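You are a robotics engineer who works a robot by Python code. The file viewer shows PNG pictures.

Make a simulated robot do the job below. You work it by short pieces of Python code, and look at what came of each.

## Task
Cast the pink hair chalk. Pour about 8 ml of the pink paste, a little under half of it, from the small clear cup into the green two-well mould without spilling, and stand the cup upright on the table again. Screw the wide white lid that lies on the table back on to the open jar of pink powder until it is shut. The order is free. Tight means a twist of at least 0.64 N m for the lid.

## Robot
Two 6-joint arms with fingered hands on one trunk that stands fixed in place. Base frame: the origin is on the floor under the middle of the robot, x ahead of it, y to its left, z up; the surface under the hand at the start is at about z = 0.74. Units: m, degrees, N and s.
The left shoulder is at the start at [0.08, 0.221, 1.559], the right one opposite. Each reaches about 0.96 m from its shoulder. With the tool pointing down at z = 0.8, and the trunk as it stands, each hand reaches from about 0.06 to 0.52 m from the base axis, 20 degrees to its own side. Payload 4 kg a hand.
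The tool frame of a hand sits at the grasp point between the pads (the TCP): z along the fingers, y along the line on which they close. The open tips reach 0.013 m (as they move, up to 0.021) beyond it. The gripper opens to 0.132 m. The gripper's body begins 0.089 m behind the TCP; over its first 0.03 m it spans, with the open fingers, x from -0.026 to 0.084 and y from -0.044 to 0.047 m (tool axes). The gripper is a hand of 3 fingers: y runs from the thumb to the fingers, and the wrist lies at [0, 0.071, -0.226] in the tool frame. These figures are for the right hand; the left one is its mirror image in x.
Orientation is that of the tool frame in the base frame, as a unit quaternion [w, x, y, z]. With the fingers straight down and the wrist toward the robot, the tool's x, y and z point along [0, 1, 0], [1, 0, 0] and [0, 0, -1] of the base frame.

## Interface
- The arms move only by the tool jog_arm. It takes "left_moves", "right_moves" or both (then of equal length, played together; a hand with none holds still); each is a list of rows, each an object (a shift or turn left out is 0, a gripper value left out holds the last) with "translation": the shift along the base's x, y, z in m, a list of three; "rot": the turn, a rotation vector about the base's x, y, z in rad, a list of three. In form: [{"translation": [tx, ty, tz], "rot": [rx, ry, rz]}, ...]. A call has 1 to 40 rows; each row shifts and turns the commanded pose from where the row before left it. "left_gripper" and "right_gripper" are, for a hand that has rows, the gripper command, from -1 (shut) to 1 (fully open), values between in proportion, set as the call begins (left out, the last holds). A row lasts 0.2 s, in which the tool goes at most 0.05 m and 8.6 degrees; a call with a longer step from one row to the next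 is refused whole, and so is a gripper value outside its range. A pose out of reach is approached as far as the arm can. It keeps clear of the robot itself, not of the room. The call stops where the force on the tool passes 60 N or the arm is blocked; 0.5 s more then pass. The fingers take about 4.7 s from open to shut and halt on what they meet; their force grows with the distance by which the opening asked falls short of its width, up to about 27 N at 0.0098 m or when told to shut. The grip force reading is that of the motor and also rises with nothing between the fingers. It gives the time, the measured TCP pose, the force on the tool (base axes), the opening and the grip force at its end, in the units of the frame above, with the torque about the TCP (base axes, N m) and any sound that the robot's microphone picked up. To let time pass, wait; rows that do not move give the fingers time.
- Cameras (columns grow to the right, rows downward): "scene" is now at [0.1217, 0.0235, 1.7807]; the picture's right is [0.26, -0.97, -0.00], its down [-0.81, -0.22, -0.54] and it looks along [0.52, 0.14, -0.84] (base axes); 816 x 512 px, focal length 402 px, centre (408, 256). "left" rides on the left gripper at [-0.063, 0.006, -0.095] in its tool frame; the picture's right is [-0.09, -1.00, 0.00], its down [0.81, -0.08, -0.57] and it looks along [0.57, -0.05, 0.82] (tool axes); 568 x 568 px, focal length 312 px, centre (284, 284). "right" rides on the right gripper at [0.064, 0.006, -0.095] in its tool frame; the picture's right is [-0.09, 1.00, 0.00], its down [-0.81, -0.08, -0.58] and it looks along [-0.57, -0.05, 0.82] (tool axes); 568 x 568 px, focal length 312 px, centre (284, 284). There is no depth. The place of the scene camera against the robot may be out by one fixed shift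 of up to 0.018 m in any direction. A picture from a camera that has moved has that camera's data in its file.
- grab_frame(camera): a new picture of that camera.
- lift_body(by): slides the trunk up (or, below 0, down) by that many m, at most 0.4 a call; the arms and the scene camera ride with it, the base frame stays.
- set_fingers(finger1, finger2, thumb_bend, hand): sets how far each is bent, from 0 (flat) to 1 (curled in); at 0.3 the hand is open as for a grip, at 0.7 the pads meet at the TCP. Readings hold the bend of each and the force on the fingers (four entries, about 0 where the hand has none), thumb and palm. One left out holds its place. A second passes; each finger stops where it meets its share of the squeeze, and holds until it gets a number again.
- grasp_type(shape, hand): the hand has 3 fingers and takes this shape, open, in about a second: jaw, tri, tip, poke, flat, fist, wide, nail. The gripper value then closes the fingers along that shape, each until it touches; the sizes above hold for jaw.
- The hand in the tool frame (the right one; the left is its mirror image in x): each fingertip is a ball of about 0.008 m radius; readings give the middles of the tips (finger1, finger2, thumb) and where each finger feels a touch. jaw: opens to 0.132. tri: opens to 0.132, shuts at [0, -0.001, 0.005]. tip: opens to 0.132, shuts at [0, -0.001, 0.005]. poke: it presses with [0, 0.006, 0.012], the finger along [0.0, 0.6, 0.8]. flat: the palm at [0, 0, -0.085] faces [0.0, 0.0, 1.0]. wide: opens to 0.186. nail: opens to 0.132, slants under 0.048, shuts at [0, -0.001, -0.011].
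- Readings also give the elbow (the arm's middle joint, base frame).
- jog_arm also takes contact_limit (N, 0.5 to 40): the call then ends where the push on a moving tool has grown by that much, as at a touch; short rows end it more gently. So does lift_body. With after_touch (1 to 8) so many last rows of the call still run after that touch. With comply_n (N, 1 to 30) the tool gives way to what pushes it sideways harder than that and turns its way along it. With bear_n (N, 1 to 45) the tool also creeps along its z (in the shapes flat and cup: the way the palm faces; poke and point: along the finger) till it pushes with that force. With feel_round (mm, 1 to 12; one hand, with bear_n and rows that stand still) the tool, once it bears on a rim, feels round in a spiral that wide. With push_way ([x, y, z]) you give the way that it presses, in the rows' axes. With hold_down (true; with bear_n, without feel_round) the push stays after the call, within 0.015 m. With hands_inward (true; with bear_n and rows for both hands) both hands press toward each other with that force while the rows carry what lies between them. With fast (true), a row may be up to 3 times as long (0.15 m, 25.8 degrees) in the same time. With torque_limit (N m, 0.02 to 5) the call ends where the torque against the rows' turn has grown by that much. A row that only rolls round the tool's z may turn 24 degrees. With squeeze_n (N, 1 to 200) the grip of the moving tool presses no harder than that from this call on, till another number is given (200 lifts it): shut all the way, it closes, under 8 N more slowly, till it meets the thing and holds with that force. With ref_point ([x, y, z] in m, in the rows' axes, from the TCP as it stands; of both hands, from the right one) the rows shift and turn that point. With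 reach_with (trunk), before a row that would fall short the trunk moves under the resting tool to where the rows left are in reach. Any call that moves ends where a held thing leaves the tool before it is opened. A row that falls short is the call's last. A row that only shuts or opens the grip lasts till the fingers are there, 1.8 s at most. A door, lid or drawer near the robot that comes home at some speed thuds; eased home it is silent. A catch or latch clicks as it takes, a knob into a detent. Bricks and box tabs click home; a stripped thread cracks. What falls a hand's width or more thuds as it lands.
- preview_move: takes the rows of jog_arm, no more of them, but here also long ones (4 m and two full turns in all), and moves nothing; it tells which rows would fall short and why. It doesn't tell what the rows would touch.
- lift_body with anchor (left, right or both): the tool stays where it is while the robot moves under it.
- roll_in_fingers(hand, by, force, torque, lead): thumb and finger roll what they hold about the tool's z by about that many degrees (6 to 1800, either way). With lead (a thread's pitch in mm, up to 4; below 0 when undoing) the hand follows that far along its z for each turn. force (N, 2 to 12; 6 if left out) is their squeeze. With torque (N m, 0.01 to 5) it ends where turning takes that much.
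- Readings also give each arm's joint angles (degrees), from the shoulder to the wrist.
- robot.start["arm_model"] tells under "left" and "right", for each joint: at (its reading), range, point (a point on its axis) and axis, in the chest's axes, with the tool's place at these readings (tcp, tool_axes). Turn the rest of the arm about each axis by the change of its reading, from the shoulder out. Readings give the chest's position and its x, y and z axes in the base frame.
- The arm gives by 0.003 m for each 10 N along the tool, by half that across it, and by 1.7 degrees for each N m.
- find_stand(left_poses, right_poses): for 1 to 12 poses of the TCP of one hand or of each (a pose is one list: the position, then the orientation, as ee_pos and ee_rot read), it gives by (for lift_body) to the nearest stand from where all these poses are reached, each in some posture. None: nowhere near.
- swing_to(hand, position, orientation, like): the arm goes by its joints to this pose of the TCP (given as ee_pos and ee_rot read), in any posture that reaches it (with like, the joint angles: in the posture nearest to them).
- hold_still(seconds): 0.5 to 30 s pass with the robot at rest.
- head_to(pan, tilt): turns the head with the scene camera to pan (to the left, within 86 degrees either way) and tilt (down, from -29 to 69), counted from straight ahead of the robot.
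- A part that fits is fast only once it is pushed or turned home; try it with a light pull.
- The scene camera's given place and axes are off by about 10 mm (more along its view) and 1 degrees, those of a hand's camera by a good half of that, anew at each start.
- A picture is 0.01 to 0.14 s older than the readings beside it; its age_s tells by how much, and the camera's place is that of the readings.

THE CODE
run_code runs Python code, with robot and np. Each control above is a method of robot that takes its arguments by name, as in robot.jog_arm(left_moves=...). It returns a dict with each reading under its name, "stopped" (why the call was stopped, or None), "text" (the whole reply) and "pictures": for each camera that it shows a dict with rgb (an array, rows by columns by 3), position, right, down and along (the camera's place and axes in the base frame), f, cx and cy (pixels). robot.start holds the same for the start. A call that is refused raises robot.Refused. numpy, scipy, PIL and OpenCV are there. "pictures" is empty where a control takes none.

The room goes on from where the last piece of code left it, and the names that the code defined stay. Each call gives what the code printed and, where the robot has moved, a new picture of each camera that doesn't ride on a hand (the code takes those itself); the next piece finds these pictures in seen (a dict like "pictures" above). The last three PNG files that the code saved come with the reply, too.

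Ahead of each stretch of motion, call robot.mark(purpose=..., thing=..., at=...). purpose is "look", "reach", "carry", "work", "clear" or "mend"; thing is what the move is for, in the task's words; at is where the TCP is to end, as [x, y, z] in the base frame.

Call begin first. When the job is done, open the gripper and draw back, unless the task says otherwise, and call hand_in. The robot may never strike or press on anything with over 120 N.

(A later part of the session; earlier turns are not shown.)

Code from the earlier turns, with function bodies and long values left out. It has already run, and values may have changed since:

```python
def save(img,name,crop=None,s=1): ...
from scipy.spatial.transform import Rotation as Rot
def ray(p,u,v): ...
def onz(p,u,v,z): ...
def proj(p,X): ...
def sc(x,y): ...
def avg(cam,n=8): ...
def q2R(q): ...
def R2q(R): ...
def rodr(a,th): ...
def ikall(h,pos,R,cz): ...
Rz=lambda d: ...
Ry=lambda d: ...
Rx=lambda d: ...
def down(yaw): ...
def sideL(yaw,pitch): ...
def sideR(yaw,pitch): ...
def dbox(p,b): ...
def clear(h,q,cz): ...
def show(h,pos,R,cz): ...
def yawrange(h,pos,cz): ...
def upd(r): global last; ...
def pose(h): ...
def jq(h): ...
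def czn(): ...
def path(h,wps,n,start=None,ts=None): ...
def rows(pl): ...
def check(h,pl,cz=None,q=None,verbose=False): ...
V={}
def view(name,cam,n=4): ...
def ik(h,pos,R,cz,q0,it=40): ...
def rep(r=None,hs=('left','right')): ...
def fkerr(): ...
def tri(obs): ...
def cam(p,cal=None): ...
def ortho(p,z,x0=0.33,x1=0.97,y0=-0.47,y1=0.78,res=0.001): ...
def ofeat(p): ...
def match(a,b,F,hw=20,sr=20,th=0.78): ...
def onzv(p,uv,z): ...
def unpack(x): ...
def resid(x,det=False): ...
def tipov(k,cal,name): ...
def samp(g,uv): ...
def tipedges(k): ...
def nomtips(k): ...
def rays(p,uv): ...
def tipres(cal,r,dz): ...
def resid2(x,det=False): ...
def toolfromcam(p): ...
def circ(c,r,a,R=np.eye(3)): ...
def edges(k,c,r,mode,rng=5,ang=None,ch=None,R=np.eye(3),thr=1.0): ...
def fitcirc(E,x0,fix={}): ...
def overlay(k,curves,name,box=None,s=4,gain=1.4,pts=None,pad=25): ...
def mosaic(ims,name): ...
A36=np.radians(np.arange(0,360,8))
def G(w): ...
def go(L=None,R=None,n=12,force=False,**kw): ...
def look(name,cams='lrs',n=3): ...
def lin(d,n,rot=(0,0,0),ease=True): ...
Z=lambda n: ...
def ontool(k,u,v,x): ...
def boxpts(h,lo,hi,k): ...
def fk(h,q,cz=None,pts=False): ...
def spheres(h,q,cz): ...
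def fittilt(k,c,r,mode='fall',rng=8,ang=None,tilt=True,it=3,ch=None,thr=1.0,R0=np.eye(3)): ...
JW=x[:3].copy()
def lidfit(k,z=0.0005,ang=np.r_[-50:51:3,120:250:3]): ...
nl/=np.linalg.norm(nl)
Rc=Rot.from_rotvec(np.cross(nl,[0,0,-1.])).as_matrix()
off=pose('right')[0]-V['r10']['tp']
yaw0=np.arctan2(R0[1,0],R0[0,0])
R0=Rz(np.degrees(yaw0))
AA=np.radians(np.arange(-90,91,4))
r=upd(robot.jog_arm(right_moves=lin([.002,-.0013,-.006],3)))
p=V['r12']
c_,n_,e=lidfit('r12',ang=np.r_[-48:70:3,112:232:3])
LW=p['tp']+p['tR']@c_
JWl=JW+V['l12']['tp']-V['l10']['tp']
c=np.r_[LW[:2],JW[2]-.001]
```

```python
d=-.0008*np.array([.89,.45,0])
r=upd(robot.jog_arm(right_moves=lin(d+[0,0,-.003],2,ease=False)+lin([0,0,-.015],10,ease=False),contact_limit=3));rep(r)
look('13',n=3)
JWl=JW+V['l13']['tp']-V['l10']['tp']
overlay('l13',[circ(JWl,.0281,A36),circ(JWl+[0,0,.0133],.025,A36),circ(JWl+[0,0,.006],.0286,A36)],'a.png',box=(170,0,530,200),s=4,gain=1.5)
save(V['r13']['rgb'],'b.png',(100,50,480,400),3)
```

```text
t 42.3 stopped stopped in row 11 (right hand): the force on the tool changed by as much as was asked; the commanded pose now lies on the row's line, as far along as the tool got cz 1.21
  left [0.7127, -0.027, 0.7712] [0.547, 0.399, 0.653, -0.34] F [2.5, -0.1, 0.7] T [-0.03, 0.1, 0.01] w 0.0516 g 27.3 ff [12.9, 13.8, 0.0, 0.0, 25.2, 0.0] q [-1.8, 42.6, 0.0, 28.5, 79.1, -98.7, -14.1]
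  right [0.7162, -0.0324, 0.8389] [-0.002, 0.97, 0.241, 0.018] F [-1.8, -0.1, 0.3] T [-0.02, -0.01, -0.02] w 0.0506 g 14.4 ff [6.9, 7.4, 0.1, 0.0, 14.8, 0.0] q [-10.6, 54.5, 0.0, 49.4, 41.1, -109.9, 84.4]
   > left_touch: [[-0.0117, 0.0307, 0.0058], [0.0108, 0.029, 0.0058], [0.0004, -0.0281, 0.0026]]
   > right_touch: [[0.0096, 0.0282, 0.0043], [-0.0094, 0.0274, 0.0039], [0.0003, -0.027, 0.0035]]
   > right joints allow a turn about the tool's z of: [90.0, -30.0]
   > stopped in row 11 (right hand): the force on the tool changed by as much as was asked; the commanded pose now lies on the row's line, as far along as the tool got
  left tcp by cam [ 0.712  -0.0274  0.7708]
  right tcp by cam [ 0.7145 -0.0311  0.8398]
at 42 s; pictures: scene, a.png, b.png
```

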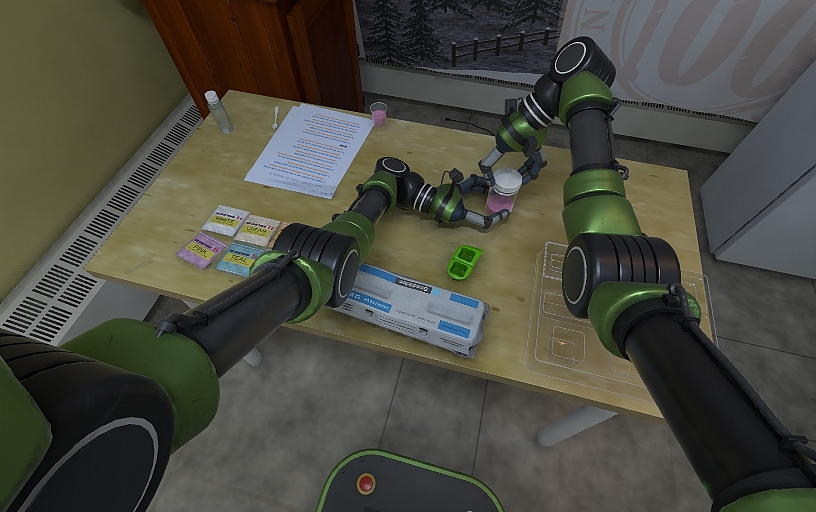

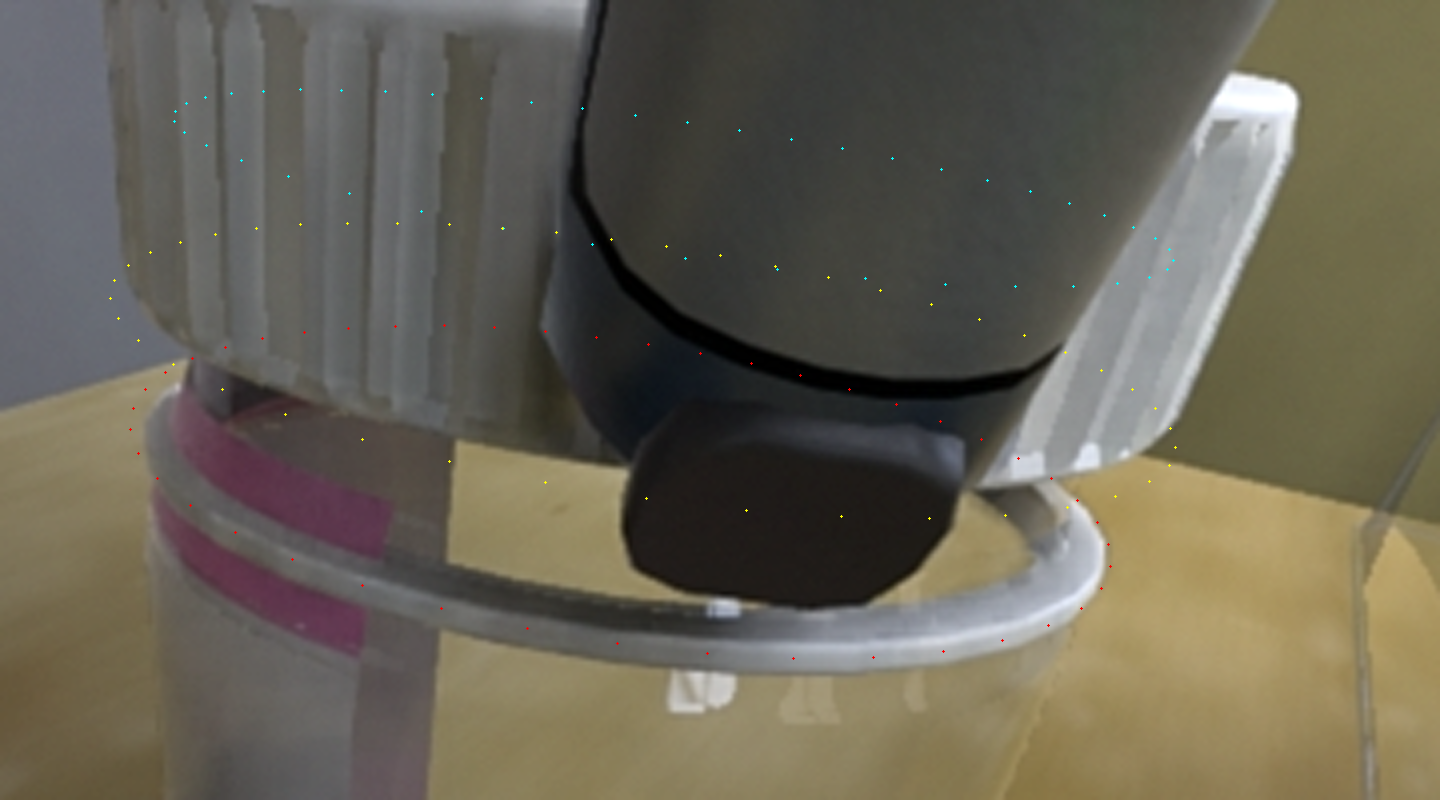

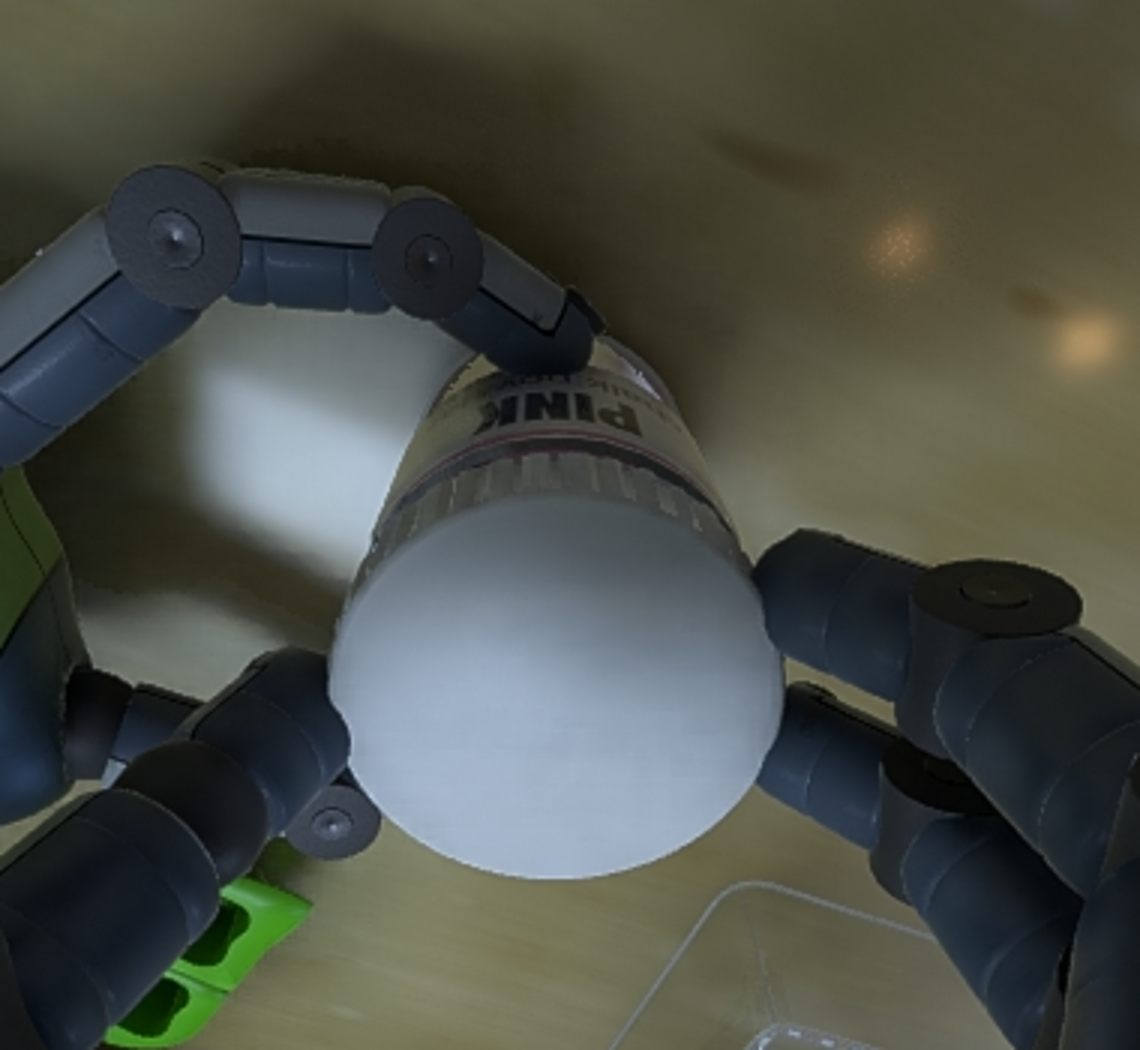

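```python
robot.mark(purpose='work',thing='wide white lid',at=[0.715,-0.031,0.838])
def turnrows(deg,n,d=(0,0,0)): return lin(d,n,rot=(0,0,np.radians(deg)),ease=False)
rw=turnrows(-90,12,(-.0005,0,-.0005));print(robot.preview_move(right_moves=rw)['text'])
r=upd(robot.jog_arm(right_moves=rw,bear_n=4,torque_limit=0.5));rep(r)
look('14',n=3)
def lidview(k,name='a.png'):
    JWl=JW+V[k]['tp']-V['l10']['tp']
    overlay(k,[circ(JWl,.0281,A36),circ(JWl+[0,0,.006],.0286,A36)],name,box=(170,0,530,330),s=3,gain=1.5)
lidview('l14');save(V['r14']['rgb'],'b.png',(60,20,520,420),2)
```

```text
every row is in reach
right fingertips at the last pose, as now bent (base frame): [[0.692, -0.059, 0.835], [0.68, -0.037, 0.834], [0.744, -0.017, 0.835]]
t 45.3 stopped None cz 1.2098
  left [0.7121, -0.027, 0.771] [0.547, 0.401, 0.652, -0.34] F [1.0, -0.2, -2.1] T [0.03, -0.05, -0.09] w 0.0516 g 27.4 ff [12.5, 13.7, 0.0, 0.1, 25.4, 0.0] q [-1.8, 42.6, 0.0, 28.3, 78.9, -98.7, -14.4]
  right [0.7159, -0.031, 0.8388] [0.01, 0.858, -0.513, 0.011] F [-0.7, 0.2, 3.2] T [-0.05, 0.11, 0.0] w 0.0505 g 14.2 ff [7.9, 7.3, 0.1, 0.0, 13.7, 0.0] q [-16.0, 39.6, 0.0, 77.3, 6.6, -77.5, 168.0]
   > left_touch: [[-0.0127, 0.0294, 0.0058], [0.0108, 0.0292, 0.006], [0.0006, -0.0283, 0.0024]]
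   > right_touch: [[0.0093, 0.0284, 0.0033], [-0.009, 0.0279, 0.0042], [-0.0006, -0.0266, 0.0039]]
   > right joints allow a turn about the tool's z of: [0.0, -110.0]
  left tcp by cam [ 0.7114 -0.0269  0.7705]
  right tcp by cam [ 0.7156 -0.0301  0.8376]
at 45 s; pictures: scene, a.png, b.png
```

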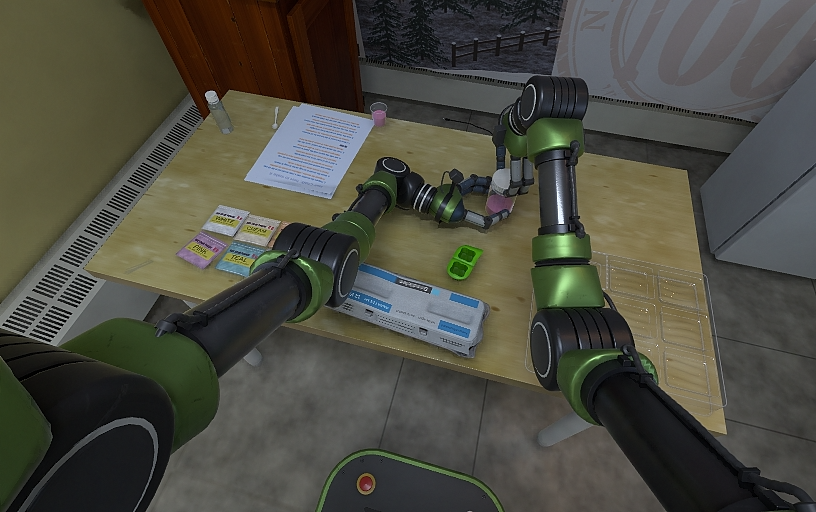

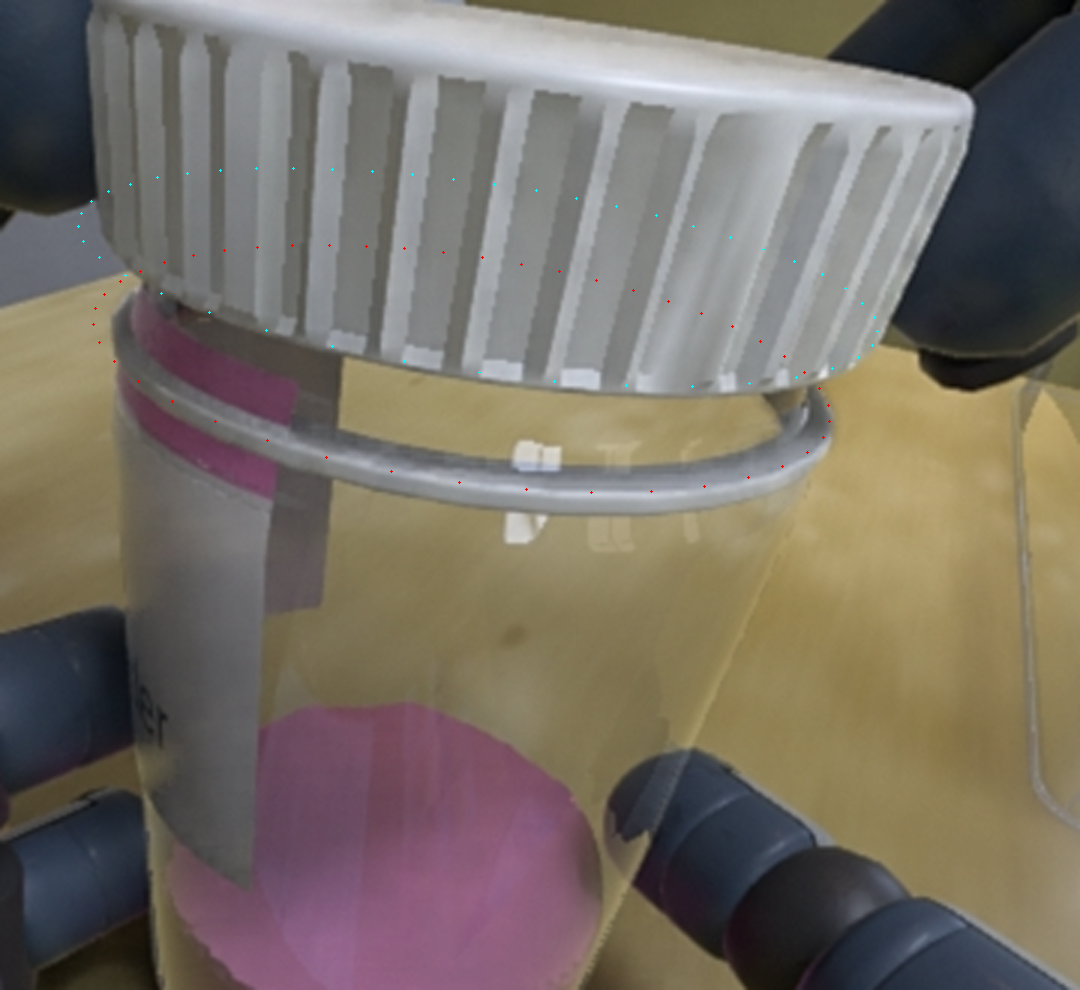

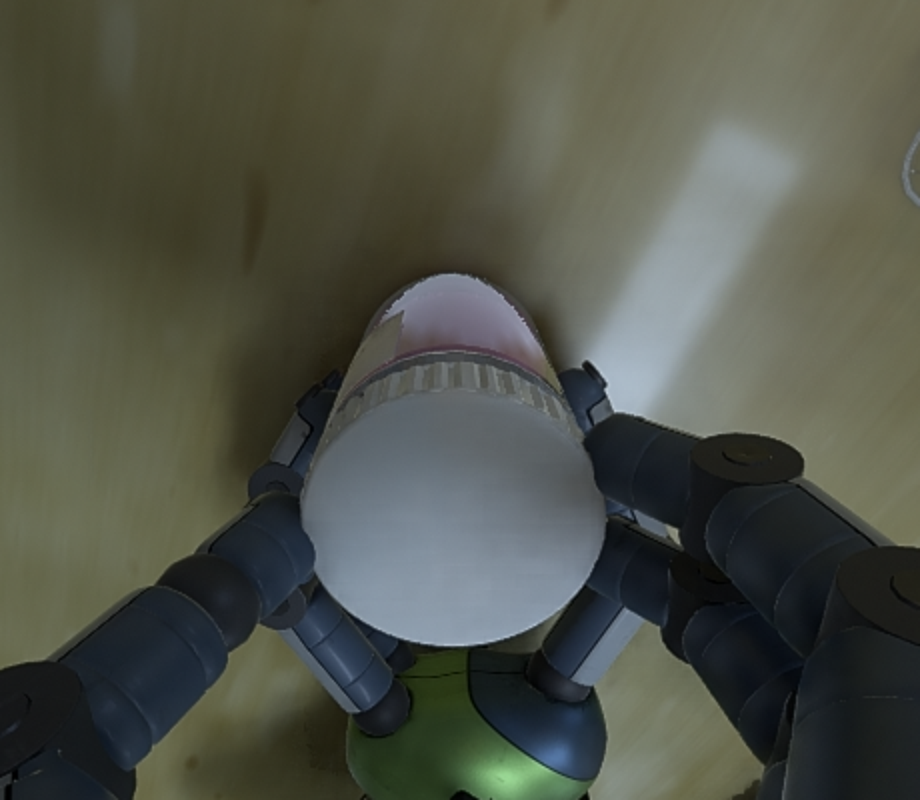

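```python
def back(yaw=-54,d=(0,0,0)):
    rv=Rot.from_matrix(down(yaw)@pose('right')[1].T).as_rotvec();n=int(np.ceil(np.degrees(np.linalg.norm(rv))/8.4))
    rw=Z(2)+lin(d,n,rot=rv,ease=False);tx=robot.preview_move(right_moves=rw)['text']
    assert 'every row' in tx,tx
    upd(robot.jog_arm(right_moves=Z(1),right_gripper=G(0.067)))
    r=upd(robot.jog_arm(right_moves=rw[2:]));rep(r,['right'])
back(-54)
look('15','rl',n=3)
c_,n_,e=lidfit('r15',z=.001,ang=np.r_[-48:70:3,112:232:3]);print(c_,np.degrees(n_[:2]),e)
lidview('l15');save(V['r15']['rgb'],'b.png',(60,20,520,420),2)
```

```text
t 50.3 stopped None cz 1.2087
  right [0.7157, -0.0338, 0.8355] [-0.002, 0.952, 0.307, 0.003] F [0.0, -0.6, 0.1] T [0.01, -0.01, 0.02] w 0.0664 g 0.1 ff [0.1, 0.1, 0.0, 0.0, 0.0, 0.0] q [-10.9, 59.3, 0.0, 39.3, 39.2, -112.1, 75.7]
   > left_touch: [[-0.0121, 0.029, 0.0061], [0.0114, 0.0292, 0.0053], [-0.0005, -0.0283, 0.0026]]
   > right joints allow a turn about the tool's z of: [100.0, -10.0]
  right tcp by cam [ 0.7168 -0.0319  0.8351]
  left tcp by cam [ 0.7115 -0.0269  0.7705]
[-0.0013 -0.0022 -0.0028] [-0.4565 -0.6423] 0.7507305833227493
at 50 s; pictures: scene, a.png, b.png
```

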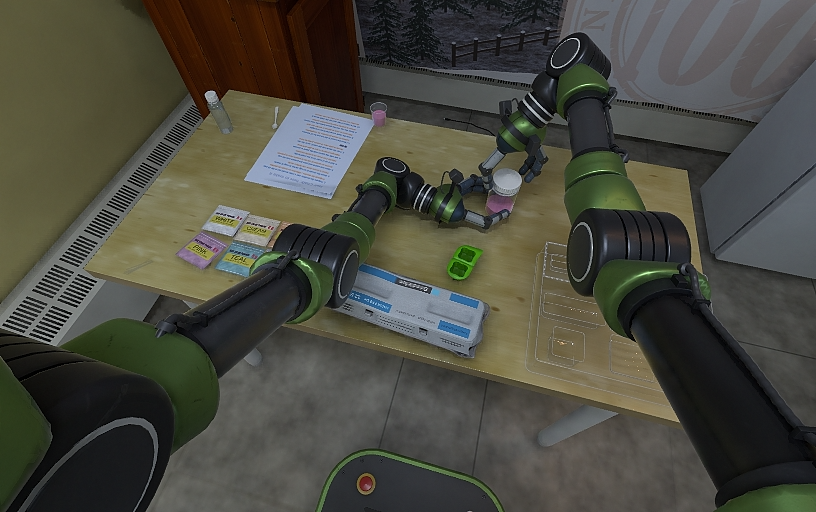

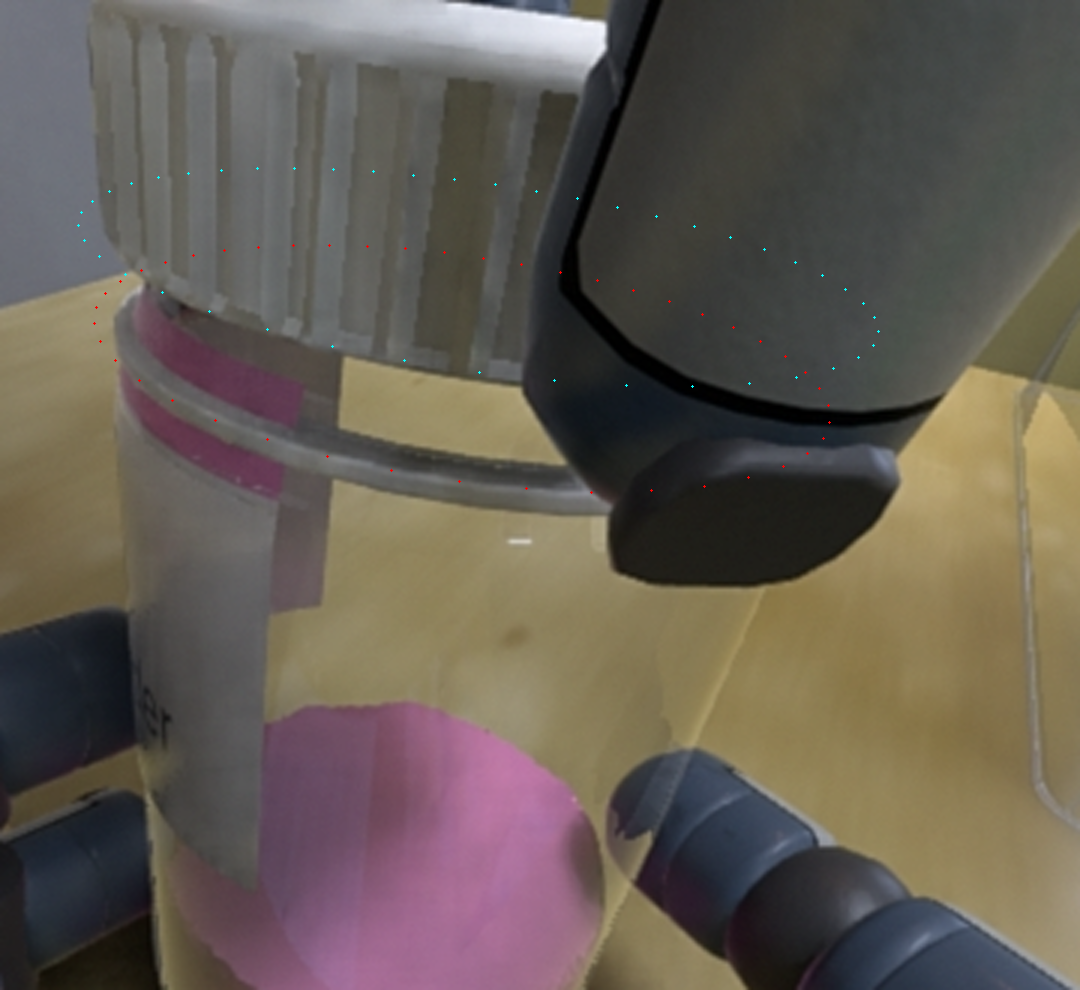

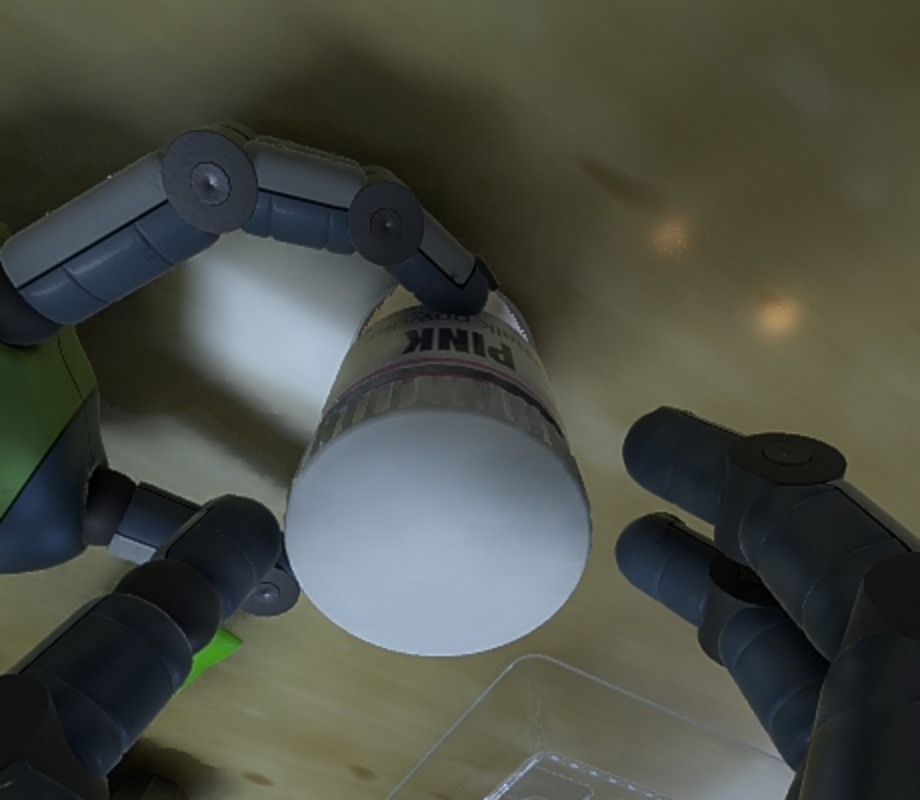

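```python
def regrip(c_):
    d=pose('right')[1]@(c_-[0,.0005,-.002])
    upd(robot.jog_arm(right_moves=lin(d,1),right_gripper=G(0.063)))
    r=upd(robot.jog_arm(right_moves=Z(1),right_gripper=-1,squeeze_n=25));rep(r)
d=pose('right')[1]@(c_-[0,.0005,-.002])
r=upd(robot.jog_arm(right_moves=lin(d,1)+Z(6),right_gripper=-1,squeeze_n=25));rep(r)
r=upd(robot.jog_arm(right_moves=turnrows(-98,14,(0,0,-.0007)),bear_n=3,torque_limit=0.3));rep(r)
look('16','rl',n=3)
lidview('l16');save(V['r16']['rgb'],'b.png',(60,20,520,420),2)
```

```text
t 51.7 stopped None cz 1.2087
  left [0.7126, -0.027, 0.7712] [0.547, 0.4, 0.652, -0.341] F [0.9, -0.4, 1.5] T [0.0, 0.04, -0.04] w 0.0519 g 26.8 ff [12.5, 13.5, 0.1, 0.0, 25.8, 0.0] q [-1.8, 42.5, 0.0, 28.7, 79.0, -98.8, -14.1]
  right [0.7137, -0.0316, 0.8354] [-0.002, 0.952, 0.307, 0.002] F [-0.3, -0.4, -0.3] T [-0.03, -0.04, 0.04] w 0.0499 g 25.0 ff [12.5, 12.1, 0.0, 0.0, 24.4, 0.0] q [-11.1, 58.5, 0.0, 40.8, 39.4, -112.6, 76.4]
   > left_mean force: [0.35, 0.35, 0.23]
   > left_touch: [[-0.012, 0.0287, 0.0055], [0.0106, 0.029, 0.0065], [-0.0002, -0.0281, 0.0031]]
   > right_mean force: [-0.52, -0.46, 0.33]
   > right_touch: [[0.0111, 0.0285, 0.0047], [-0.0091, 0.0287, 0.0054], [0.0005, -0.026, 0.0027]]
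   > right joints allow a turn about the tool's z of: [100.0, -20.0]
t 55.2 stopped None cz 1.2103
  left [0.7107, -0.0276, 0.7708] [0.548, 0.402, 0.651, -0.338] F [-3.3, -0.1, -0.2] T [0.04, -0.15, -0.1] w 0.0519 g 27.2 ff [12.4, 12.5, 0.0, 0.0, 27.5, 0.0] q [-1.8, 42.5, 0.0, 28.5, 78.8, -98.8, -14.5]
  right [0.7147, -0.032, 0.8338] [0.0, 0.856, -0.516, 0.003] F [3.3, 0.7, 3.2] T [-0.03, 0.02, 0.06] w 0.0499 g 25.3 ff [12.9, 11.6, 0.0, 0.0, 26.8, 0.0] q [-15.5, 39.1, 0.0, 77.6, 7.9, -77.0, 168.6]
   > left_touch: [[-0.0118, 0.0287, 0.006], [0.0104, 0.0284, 0.0056], [-0.0005, -0.0292, 0.003]]
   > right_touch: [[0.0109, 0.0295, 0.0047], [-0.0095, 0.0279, 0.005], [0.0009, -0.0279, 0.003]]
   > right joints allow a turn about the tool's z of: [0.0, -110.0]
  right tcp by cam [ 0.7131 -0.0288  0.8333]
  left tcp by cam [ 0.711  -0.0269  0.7707]
at 55 s; pictures: scene, a.png, b.png
```

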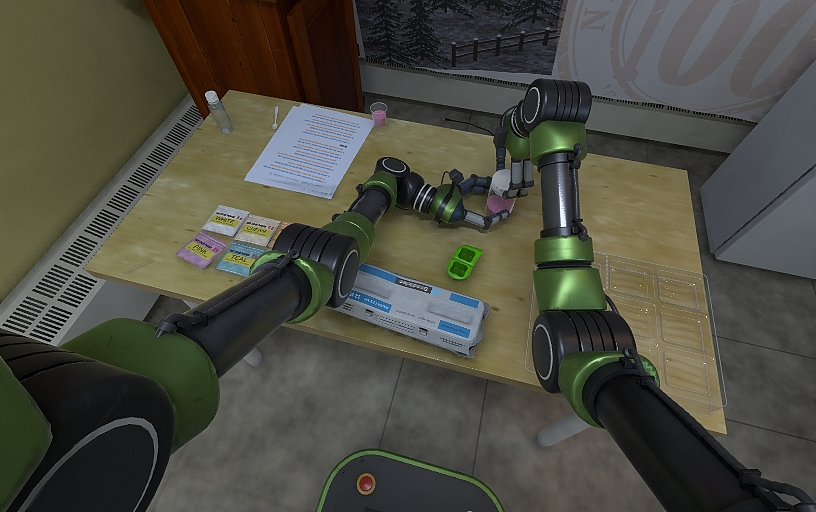

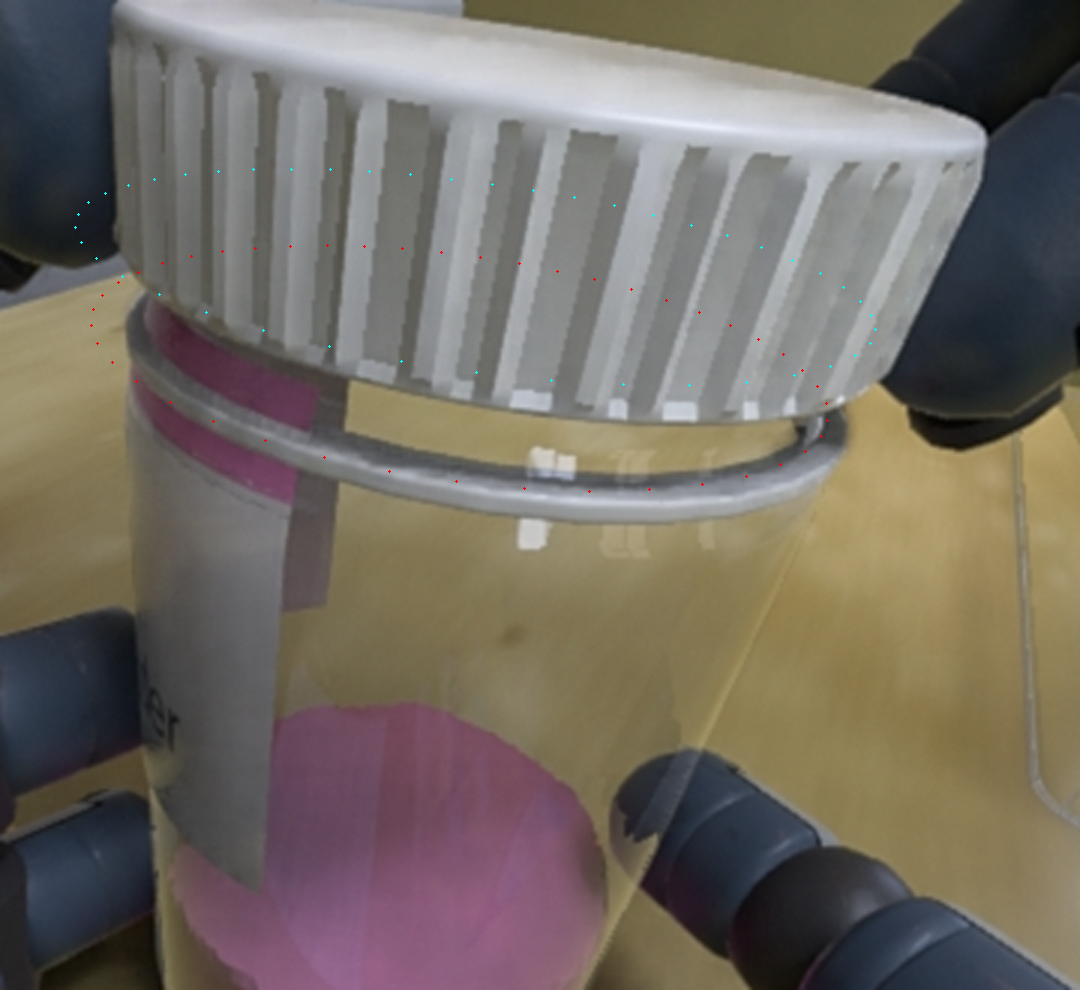

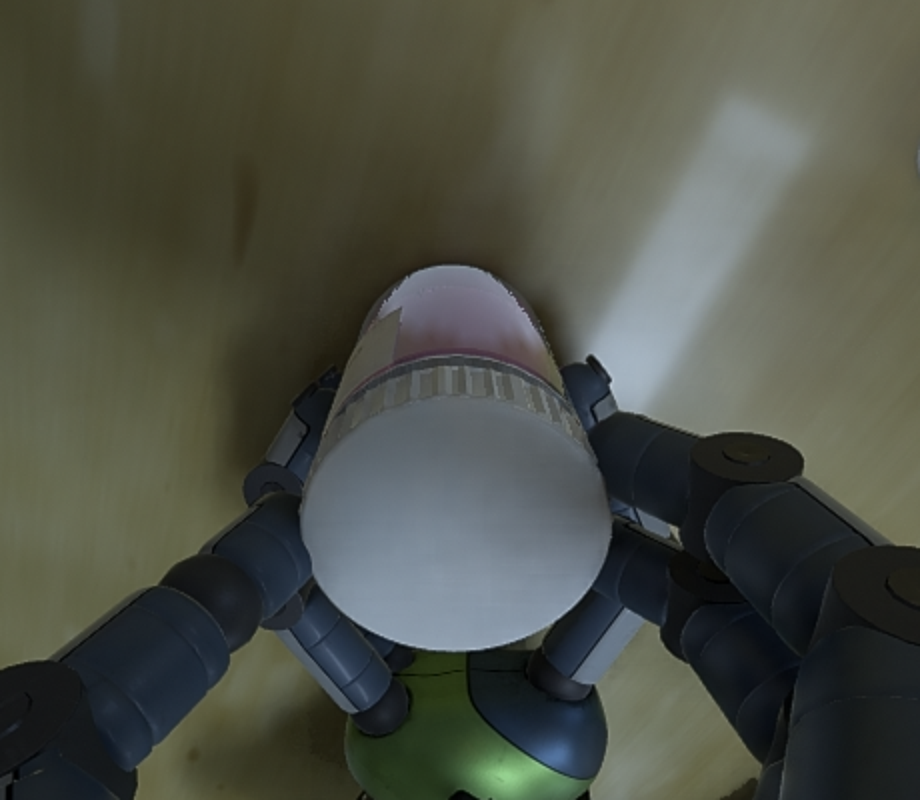

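```python
def stroke(tag,n=16):
    back(-54,(0,0,.0005))
    look(tag+'a','r',n=2)
    c_,n_,e=lidfit('r'+tag+'a',z=-.001,ang=np.r_[-48:70:3,112:232:3]);print('lid in tool',c_,np.degrees(n_[:2]),e)
    d=pose('right')[1]@(c_-[0,.0005,-.0015]);assert np.linalg.norm(d)<.005
    r=upd(robot.jog_arm(right_moves=lin(d,1)+Z(5),right_gripper=-1,squeeze_n=27));rep(r,['right'])
    r=upd(robot.jog_arm(right_moves=turnrows(-98,n,(0.0009,0.0002,-.0007)),bear_n=3,torque_limit=0.25));rep(r)
    look(tag,'rl',n=3);lidview('l'+tag)
stroke('17')
```

```text
t 59.4 stopped None cz 1.2104
  right [0.7127, -0.0312, 0.8307] [0.0, 0.951, 0.309, 0.001] F [0.7, 0.0, -0.2] T [0.03, 0.02, 0.01] w 0.0662 g 0.1 ff [0.0, 0.0, 0.0, 0.0, 0.0, 0.0] q [-11.2, 58.3, 0.0, 40.5, 39.0, -112.3, 76.0]
   > left_touch: [[-0.0121, 0.0283, 0.0055], [0.0096, 0.0282, 0.0064], [-0.0006, -0.0289, 0.0032]]
   > right joints allow a turn about the tool's z of: [100.0, -10.0]
  right tcp by cam [ 0.7128 -0.0297  0.8304]
lid in tool [ 0.0002  0.0021 -0.0062] [-0.1886 -0.3838] 0.5434003071475013
t 60.8 stopped None cz 1.2104
  right [0.7146, -0.0336, 0.8342] [0.0, 0.951, 0.308, 0.001] F [-0.1, -0.2, -0.1] T [0.01, -0.01, -0.02] w 0.0506 g 27.0 ff [12.8, 13.6, 0.0, 0.0, 25.7, 0.0] q [-11.0, 59.0, 0.0, 39.9, 39.0, -112.5, 76.0]
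   > left_mean force: [0.32, 0.01, 0.13]
   > left_touch: [[-0.0118, 0.0281, 0.0064], [0.0113, 0.0279, 0.0052], [-0.0003, -0.0284, 0.0038]]
   > right_mean force: [-0.04, 0.21, 0.06]
   > right_touch: [[0.0101, 0.0279, 0.005], [-0.0104, 0.0292, 0.0049], [-0.0016, -0.027, 0.0029]]
   > right joints allow a turn about the tool's z of: [100.0, -10.0]
t 63.8 stopped stopped in row 13 (right hand): the torque grew by the amount asked; the commanded pose is now the measured one cz 1.2104
  left [0.713, -0.028, 0.7721] [0.546, 0.403, 0.65, -0.341] F [0.9, 1.2, -0.9] T [0.06, -0.02, 0.09] w 0.0512 g 26.8 ff [14.1, 12.6, 0.1, 0.0, 26.1, 0.0] q [-1.8, 43.2, 0.0, 27.4, 78.6, -99.0, -14.8]
  right [0.7158, -0.0338, 0.8344] [0.002, 0.969, -0.245, -0.003] F [-0.3, -0.4, 2.1] T [-0.09, 0.03, -0.11] w 0.0503 g 27.2 ff [13.8, 13.6, 0.0, 0.0, 26.0, 0.1] q [-11.9, 43.0, 0.0, 70.5, 29.3, -85.8, 135.5]
   > left_touch: [[-0.0119, 0.0278, 0.0051], [0.0108, 0.0278, 0.0055], [-0.0008, -0.0287, 0.0026]]
   > right_touch: [[0.01, 0.0276, 0.0052], [-0.0107, 0.0295, 0.0048], [-0.0012, -0.0274, 0.0028]]
   > right joints allow a turn about the tool's z of: [30.0, -80.0]
   > stopped in row 13 (right hand): the torque grew by the amount asked; the commanded pose is now the measured one
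  right tcp by cam [ 0.7159 -0.032   0.8341]
  left tcp by cam [ 0.7118 -0.0289  0.7713]
at 64 s; pictures: scene, a.png
```

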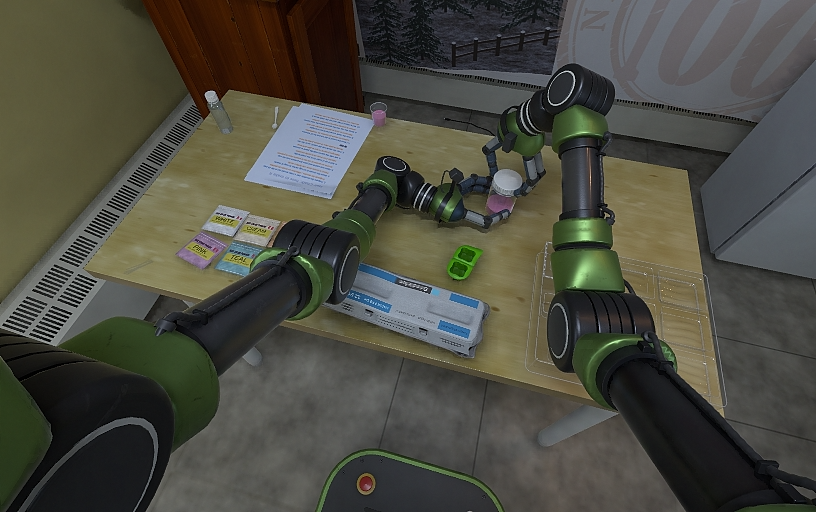

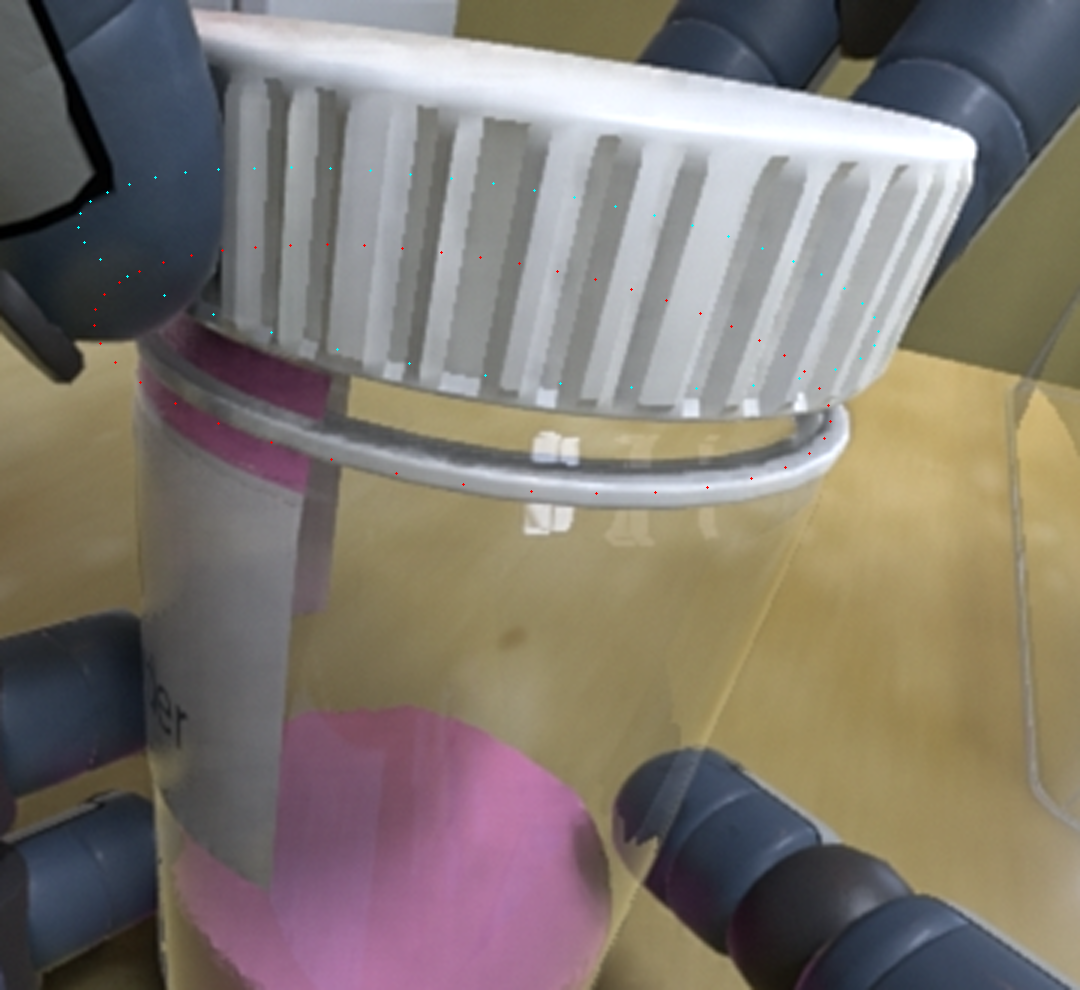

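```python
def yawR(): R=pose('right')[1];return np.degrees(np.arctan2(R[1,1],R[0,1]))
print(yawR())
r=upd(robot.jog_arm(right_moves=turnrows(-14,7),torque_limit=0.9));rep(r);print(yawR())
look('18','rl',n=3);lidview('l18')
```

```text
-118.37761846575434
t 66.4 stopped None cz 1.2104
  left [0.71, -0.0286, 0.7713] [0.543, 0.408, 0.648, -0.344] F [0.9, 0.5, -3.6] T [0.05, 0.03, -0.56] w 0.0509 g 26.8 ff [13.2, 12.6, 0.0, 0.0, 24.5, 0.0] q [-1.7, 44.0, 0.0, 26.0, 78.2, -99.7, -15.5]
  right [0.7151, -0.0332, 0.8348] [0.003, 0.937, -0.35, 0.0] F [-1.6, -0.7, 3.2] T [-0.05, 0.09, 0.55] w 0.0499 g 27.0 ff [13.5, 14.4, 0.1, 0.0, 23.9, 0.1] q [-13.0, 41.0, 0.0, 74.2, 22.3, -81.7, 147.3]
   > left_touch: [[-0.0116, 0.029, 0.0048], [0.0119, 0.0287, 0.0048], [0.0002, -0.027, 0.0031]]
   > right_touch: [[0.0101, 0.027, 0.005], [-0.0111, 0.0297, 0.0051], [-0.0011, -0.0269, 0.0025]]
   > right joints allow a turn about the tool's z of: [20.0, -90.0]
-130.96493168752184
  right tcp by cam [ 0.7149 -0.0313  0.8345]
  left tcp by cam [ 0.7096 -0.0272  0.7718]
at 66 s; pictures: scene, a.png
```

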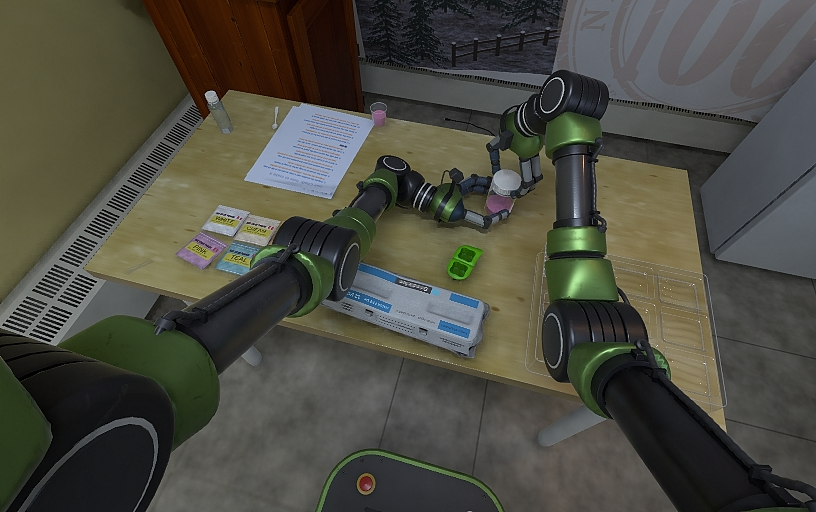

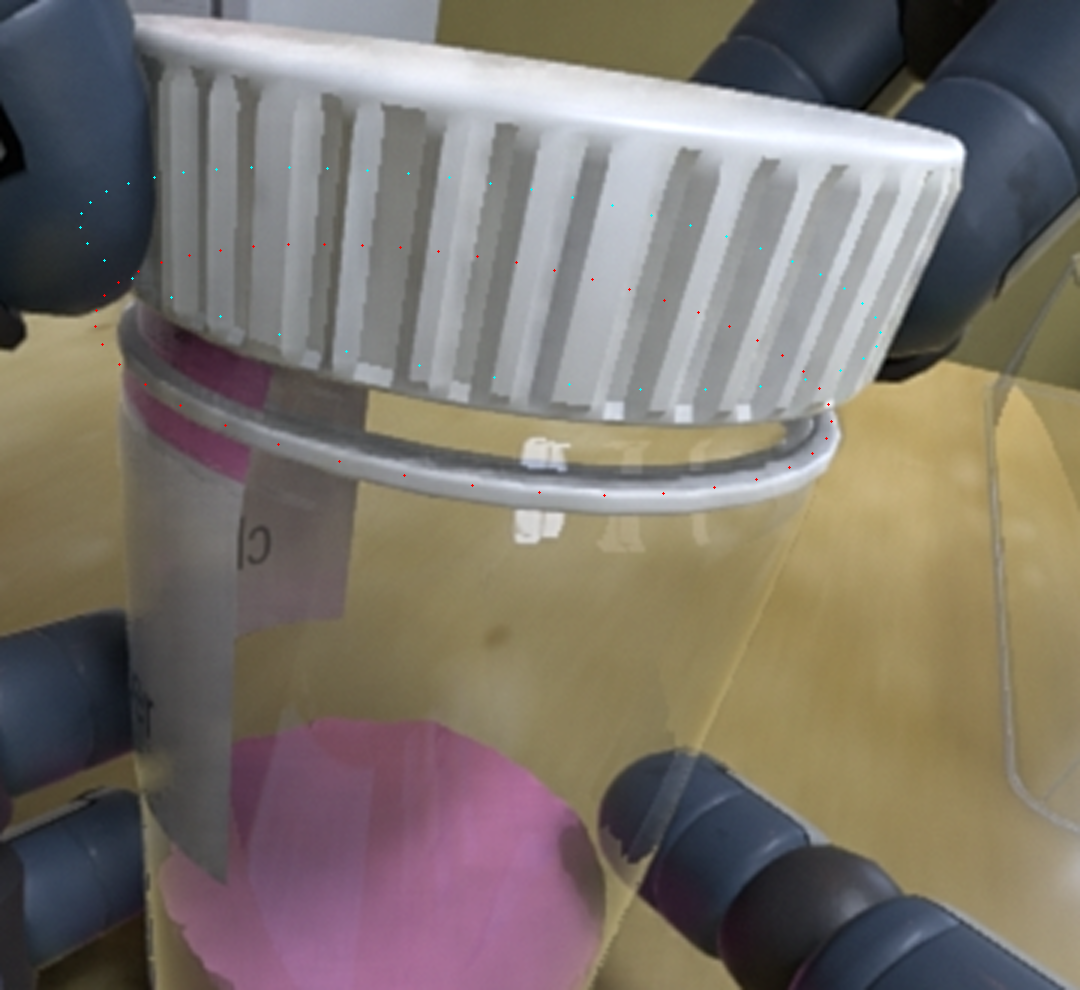

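```python
print(V['l17']['tips'],V['l18']['tips'],V['r17']['tips'],V['r18']['tips'],sep='\n')
save(np.stack([V['l17']['rgb'][...,1],V['l18']['rgb'][...,1],V['l18']['rgb'][...,1]],-1)[:420].astype(float).clip(0,170)*1.5,'b.png',None,2)
save(np.stack([V['r17']['rgb'][...,1],V['r18']['rgb'][...,1],V['r18']['rgb'][...,1]],-1)[100:420].astype(float).clip(0,170)*1.5,'c.png',None,2)
```

```text
[[-0.0115  0.0328  0.0038]
 [ 0.0118  0.0329  0.0037]
 [-0.0008 -0.0349  0.004 ]]
[[-0.0124  0.0341  0.0046]
 [ 0.012   0.0343  0.0048]
 [-0.0004 -0.0334  0.0039]]
[[ 0.0123  0.0337  0.0045]
 [-0.0119  0.0337  0.0042]
 [-0.0003 -0.0334  0.0032]]
[[ 0.0118  0.033   0.0046]
 [-0.0119  0.0337  0.0042]
 [-0.0003 -0.0334  0.0032]]
at 66 s; pictures: b.png, c.png
```

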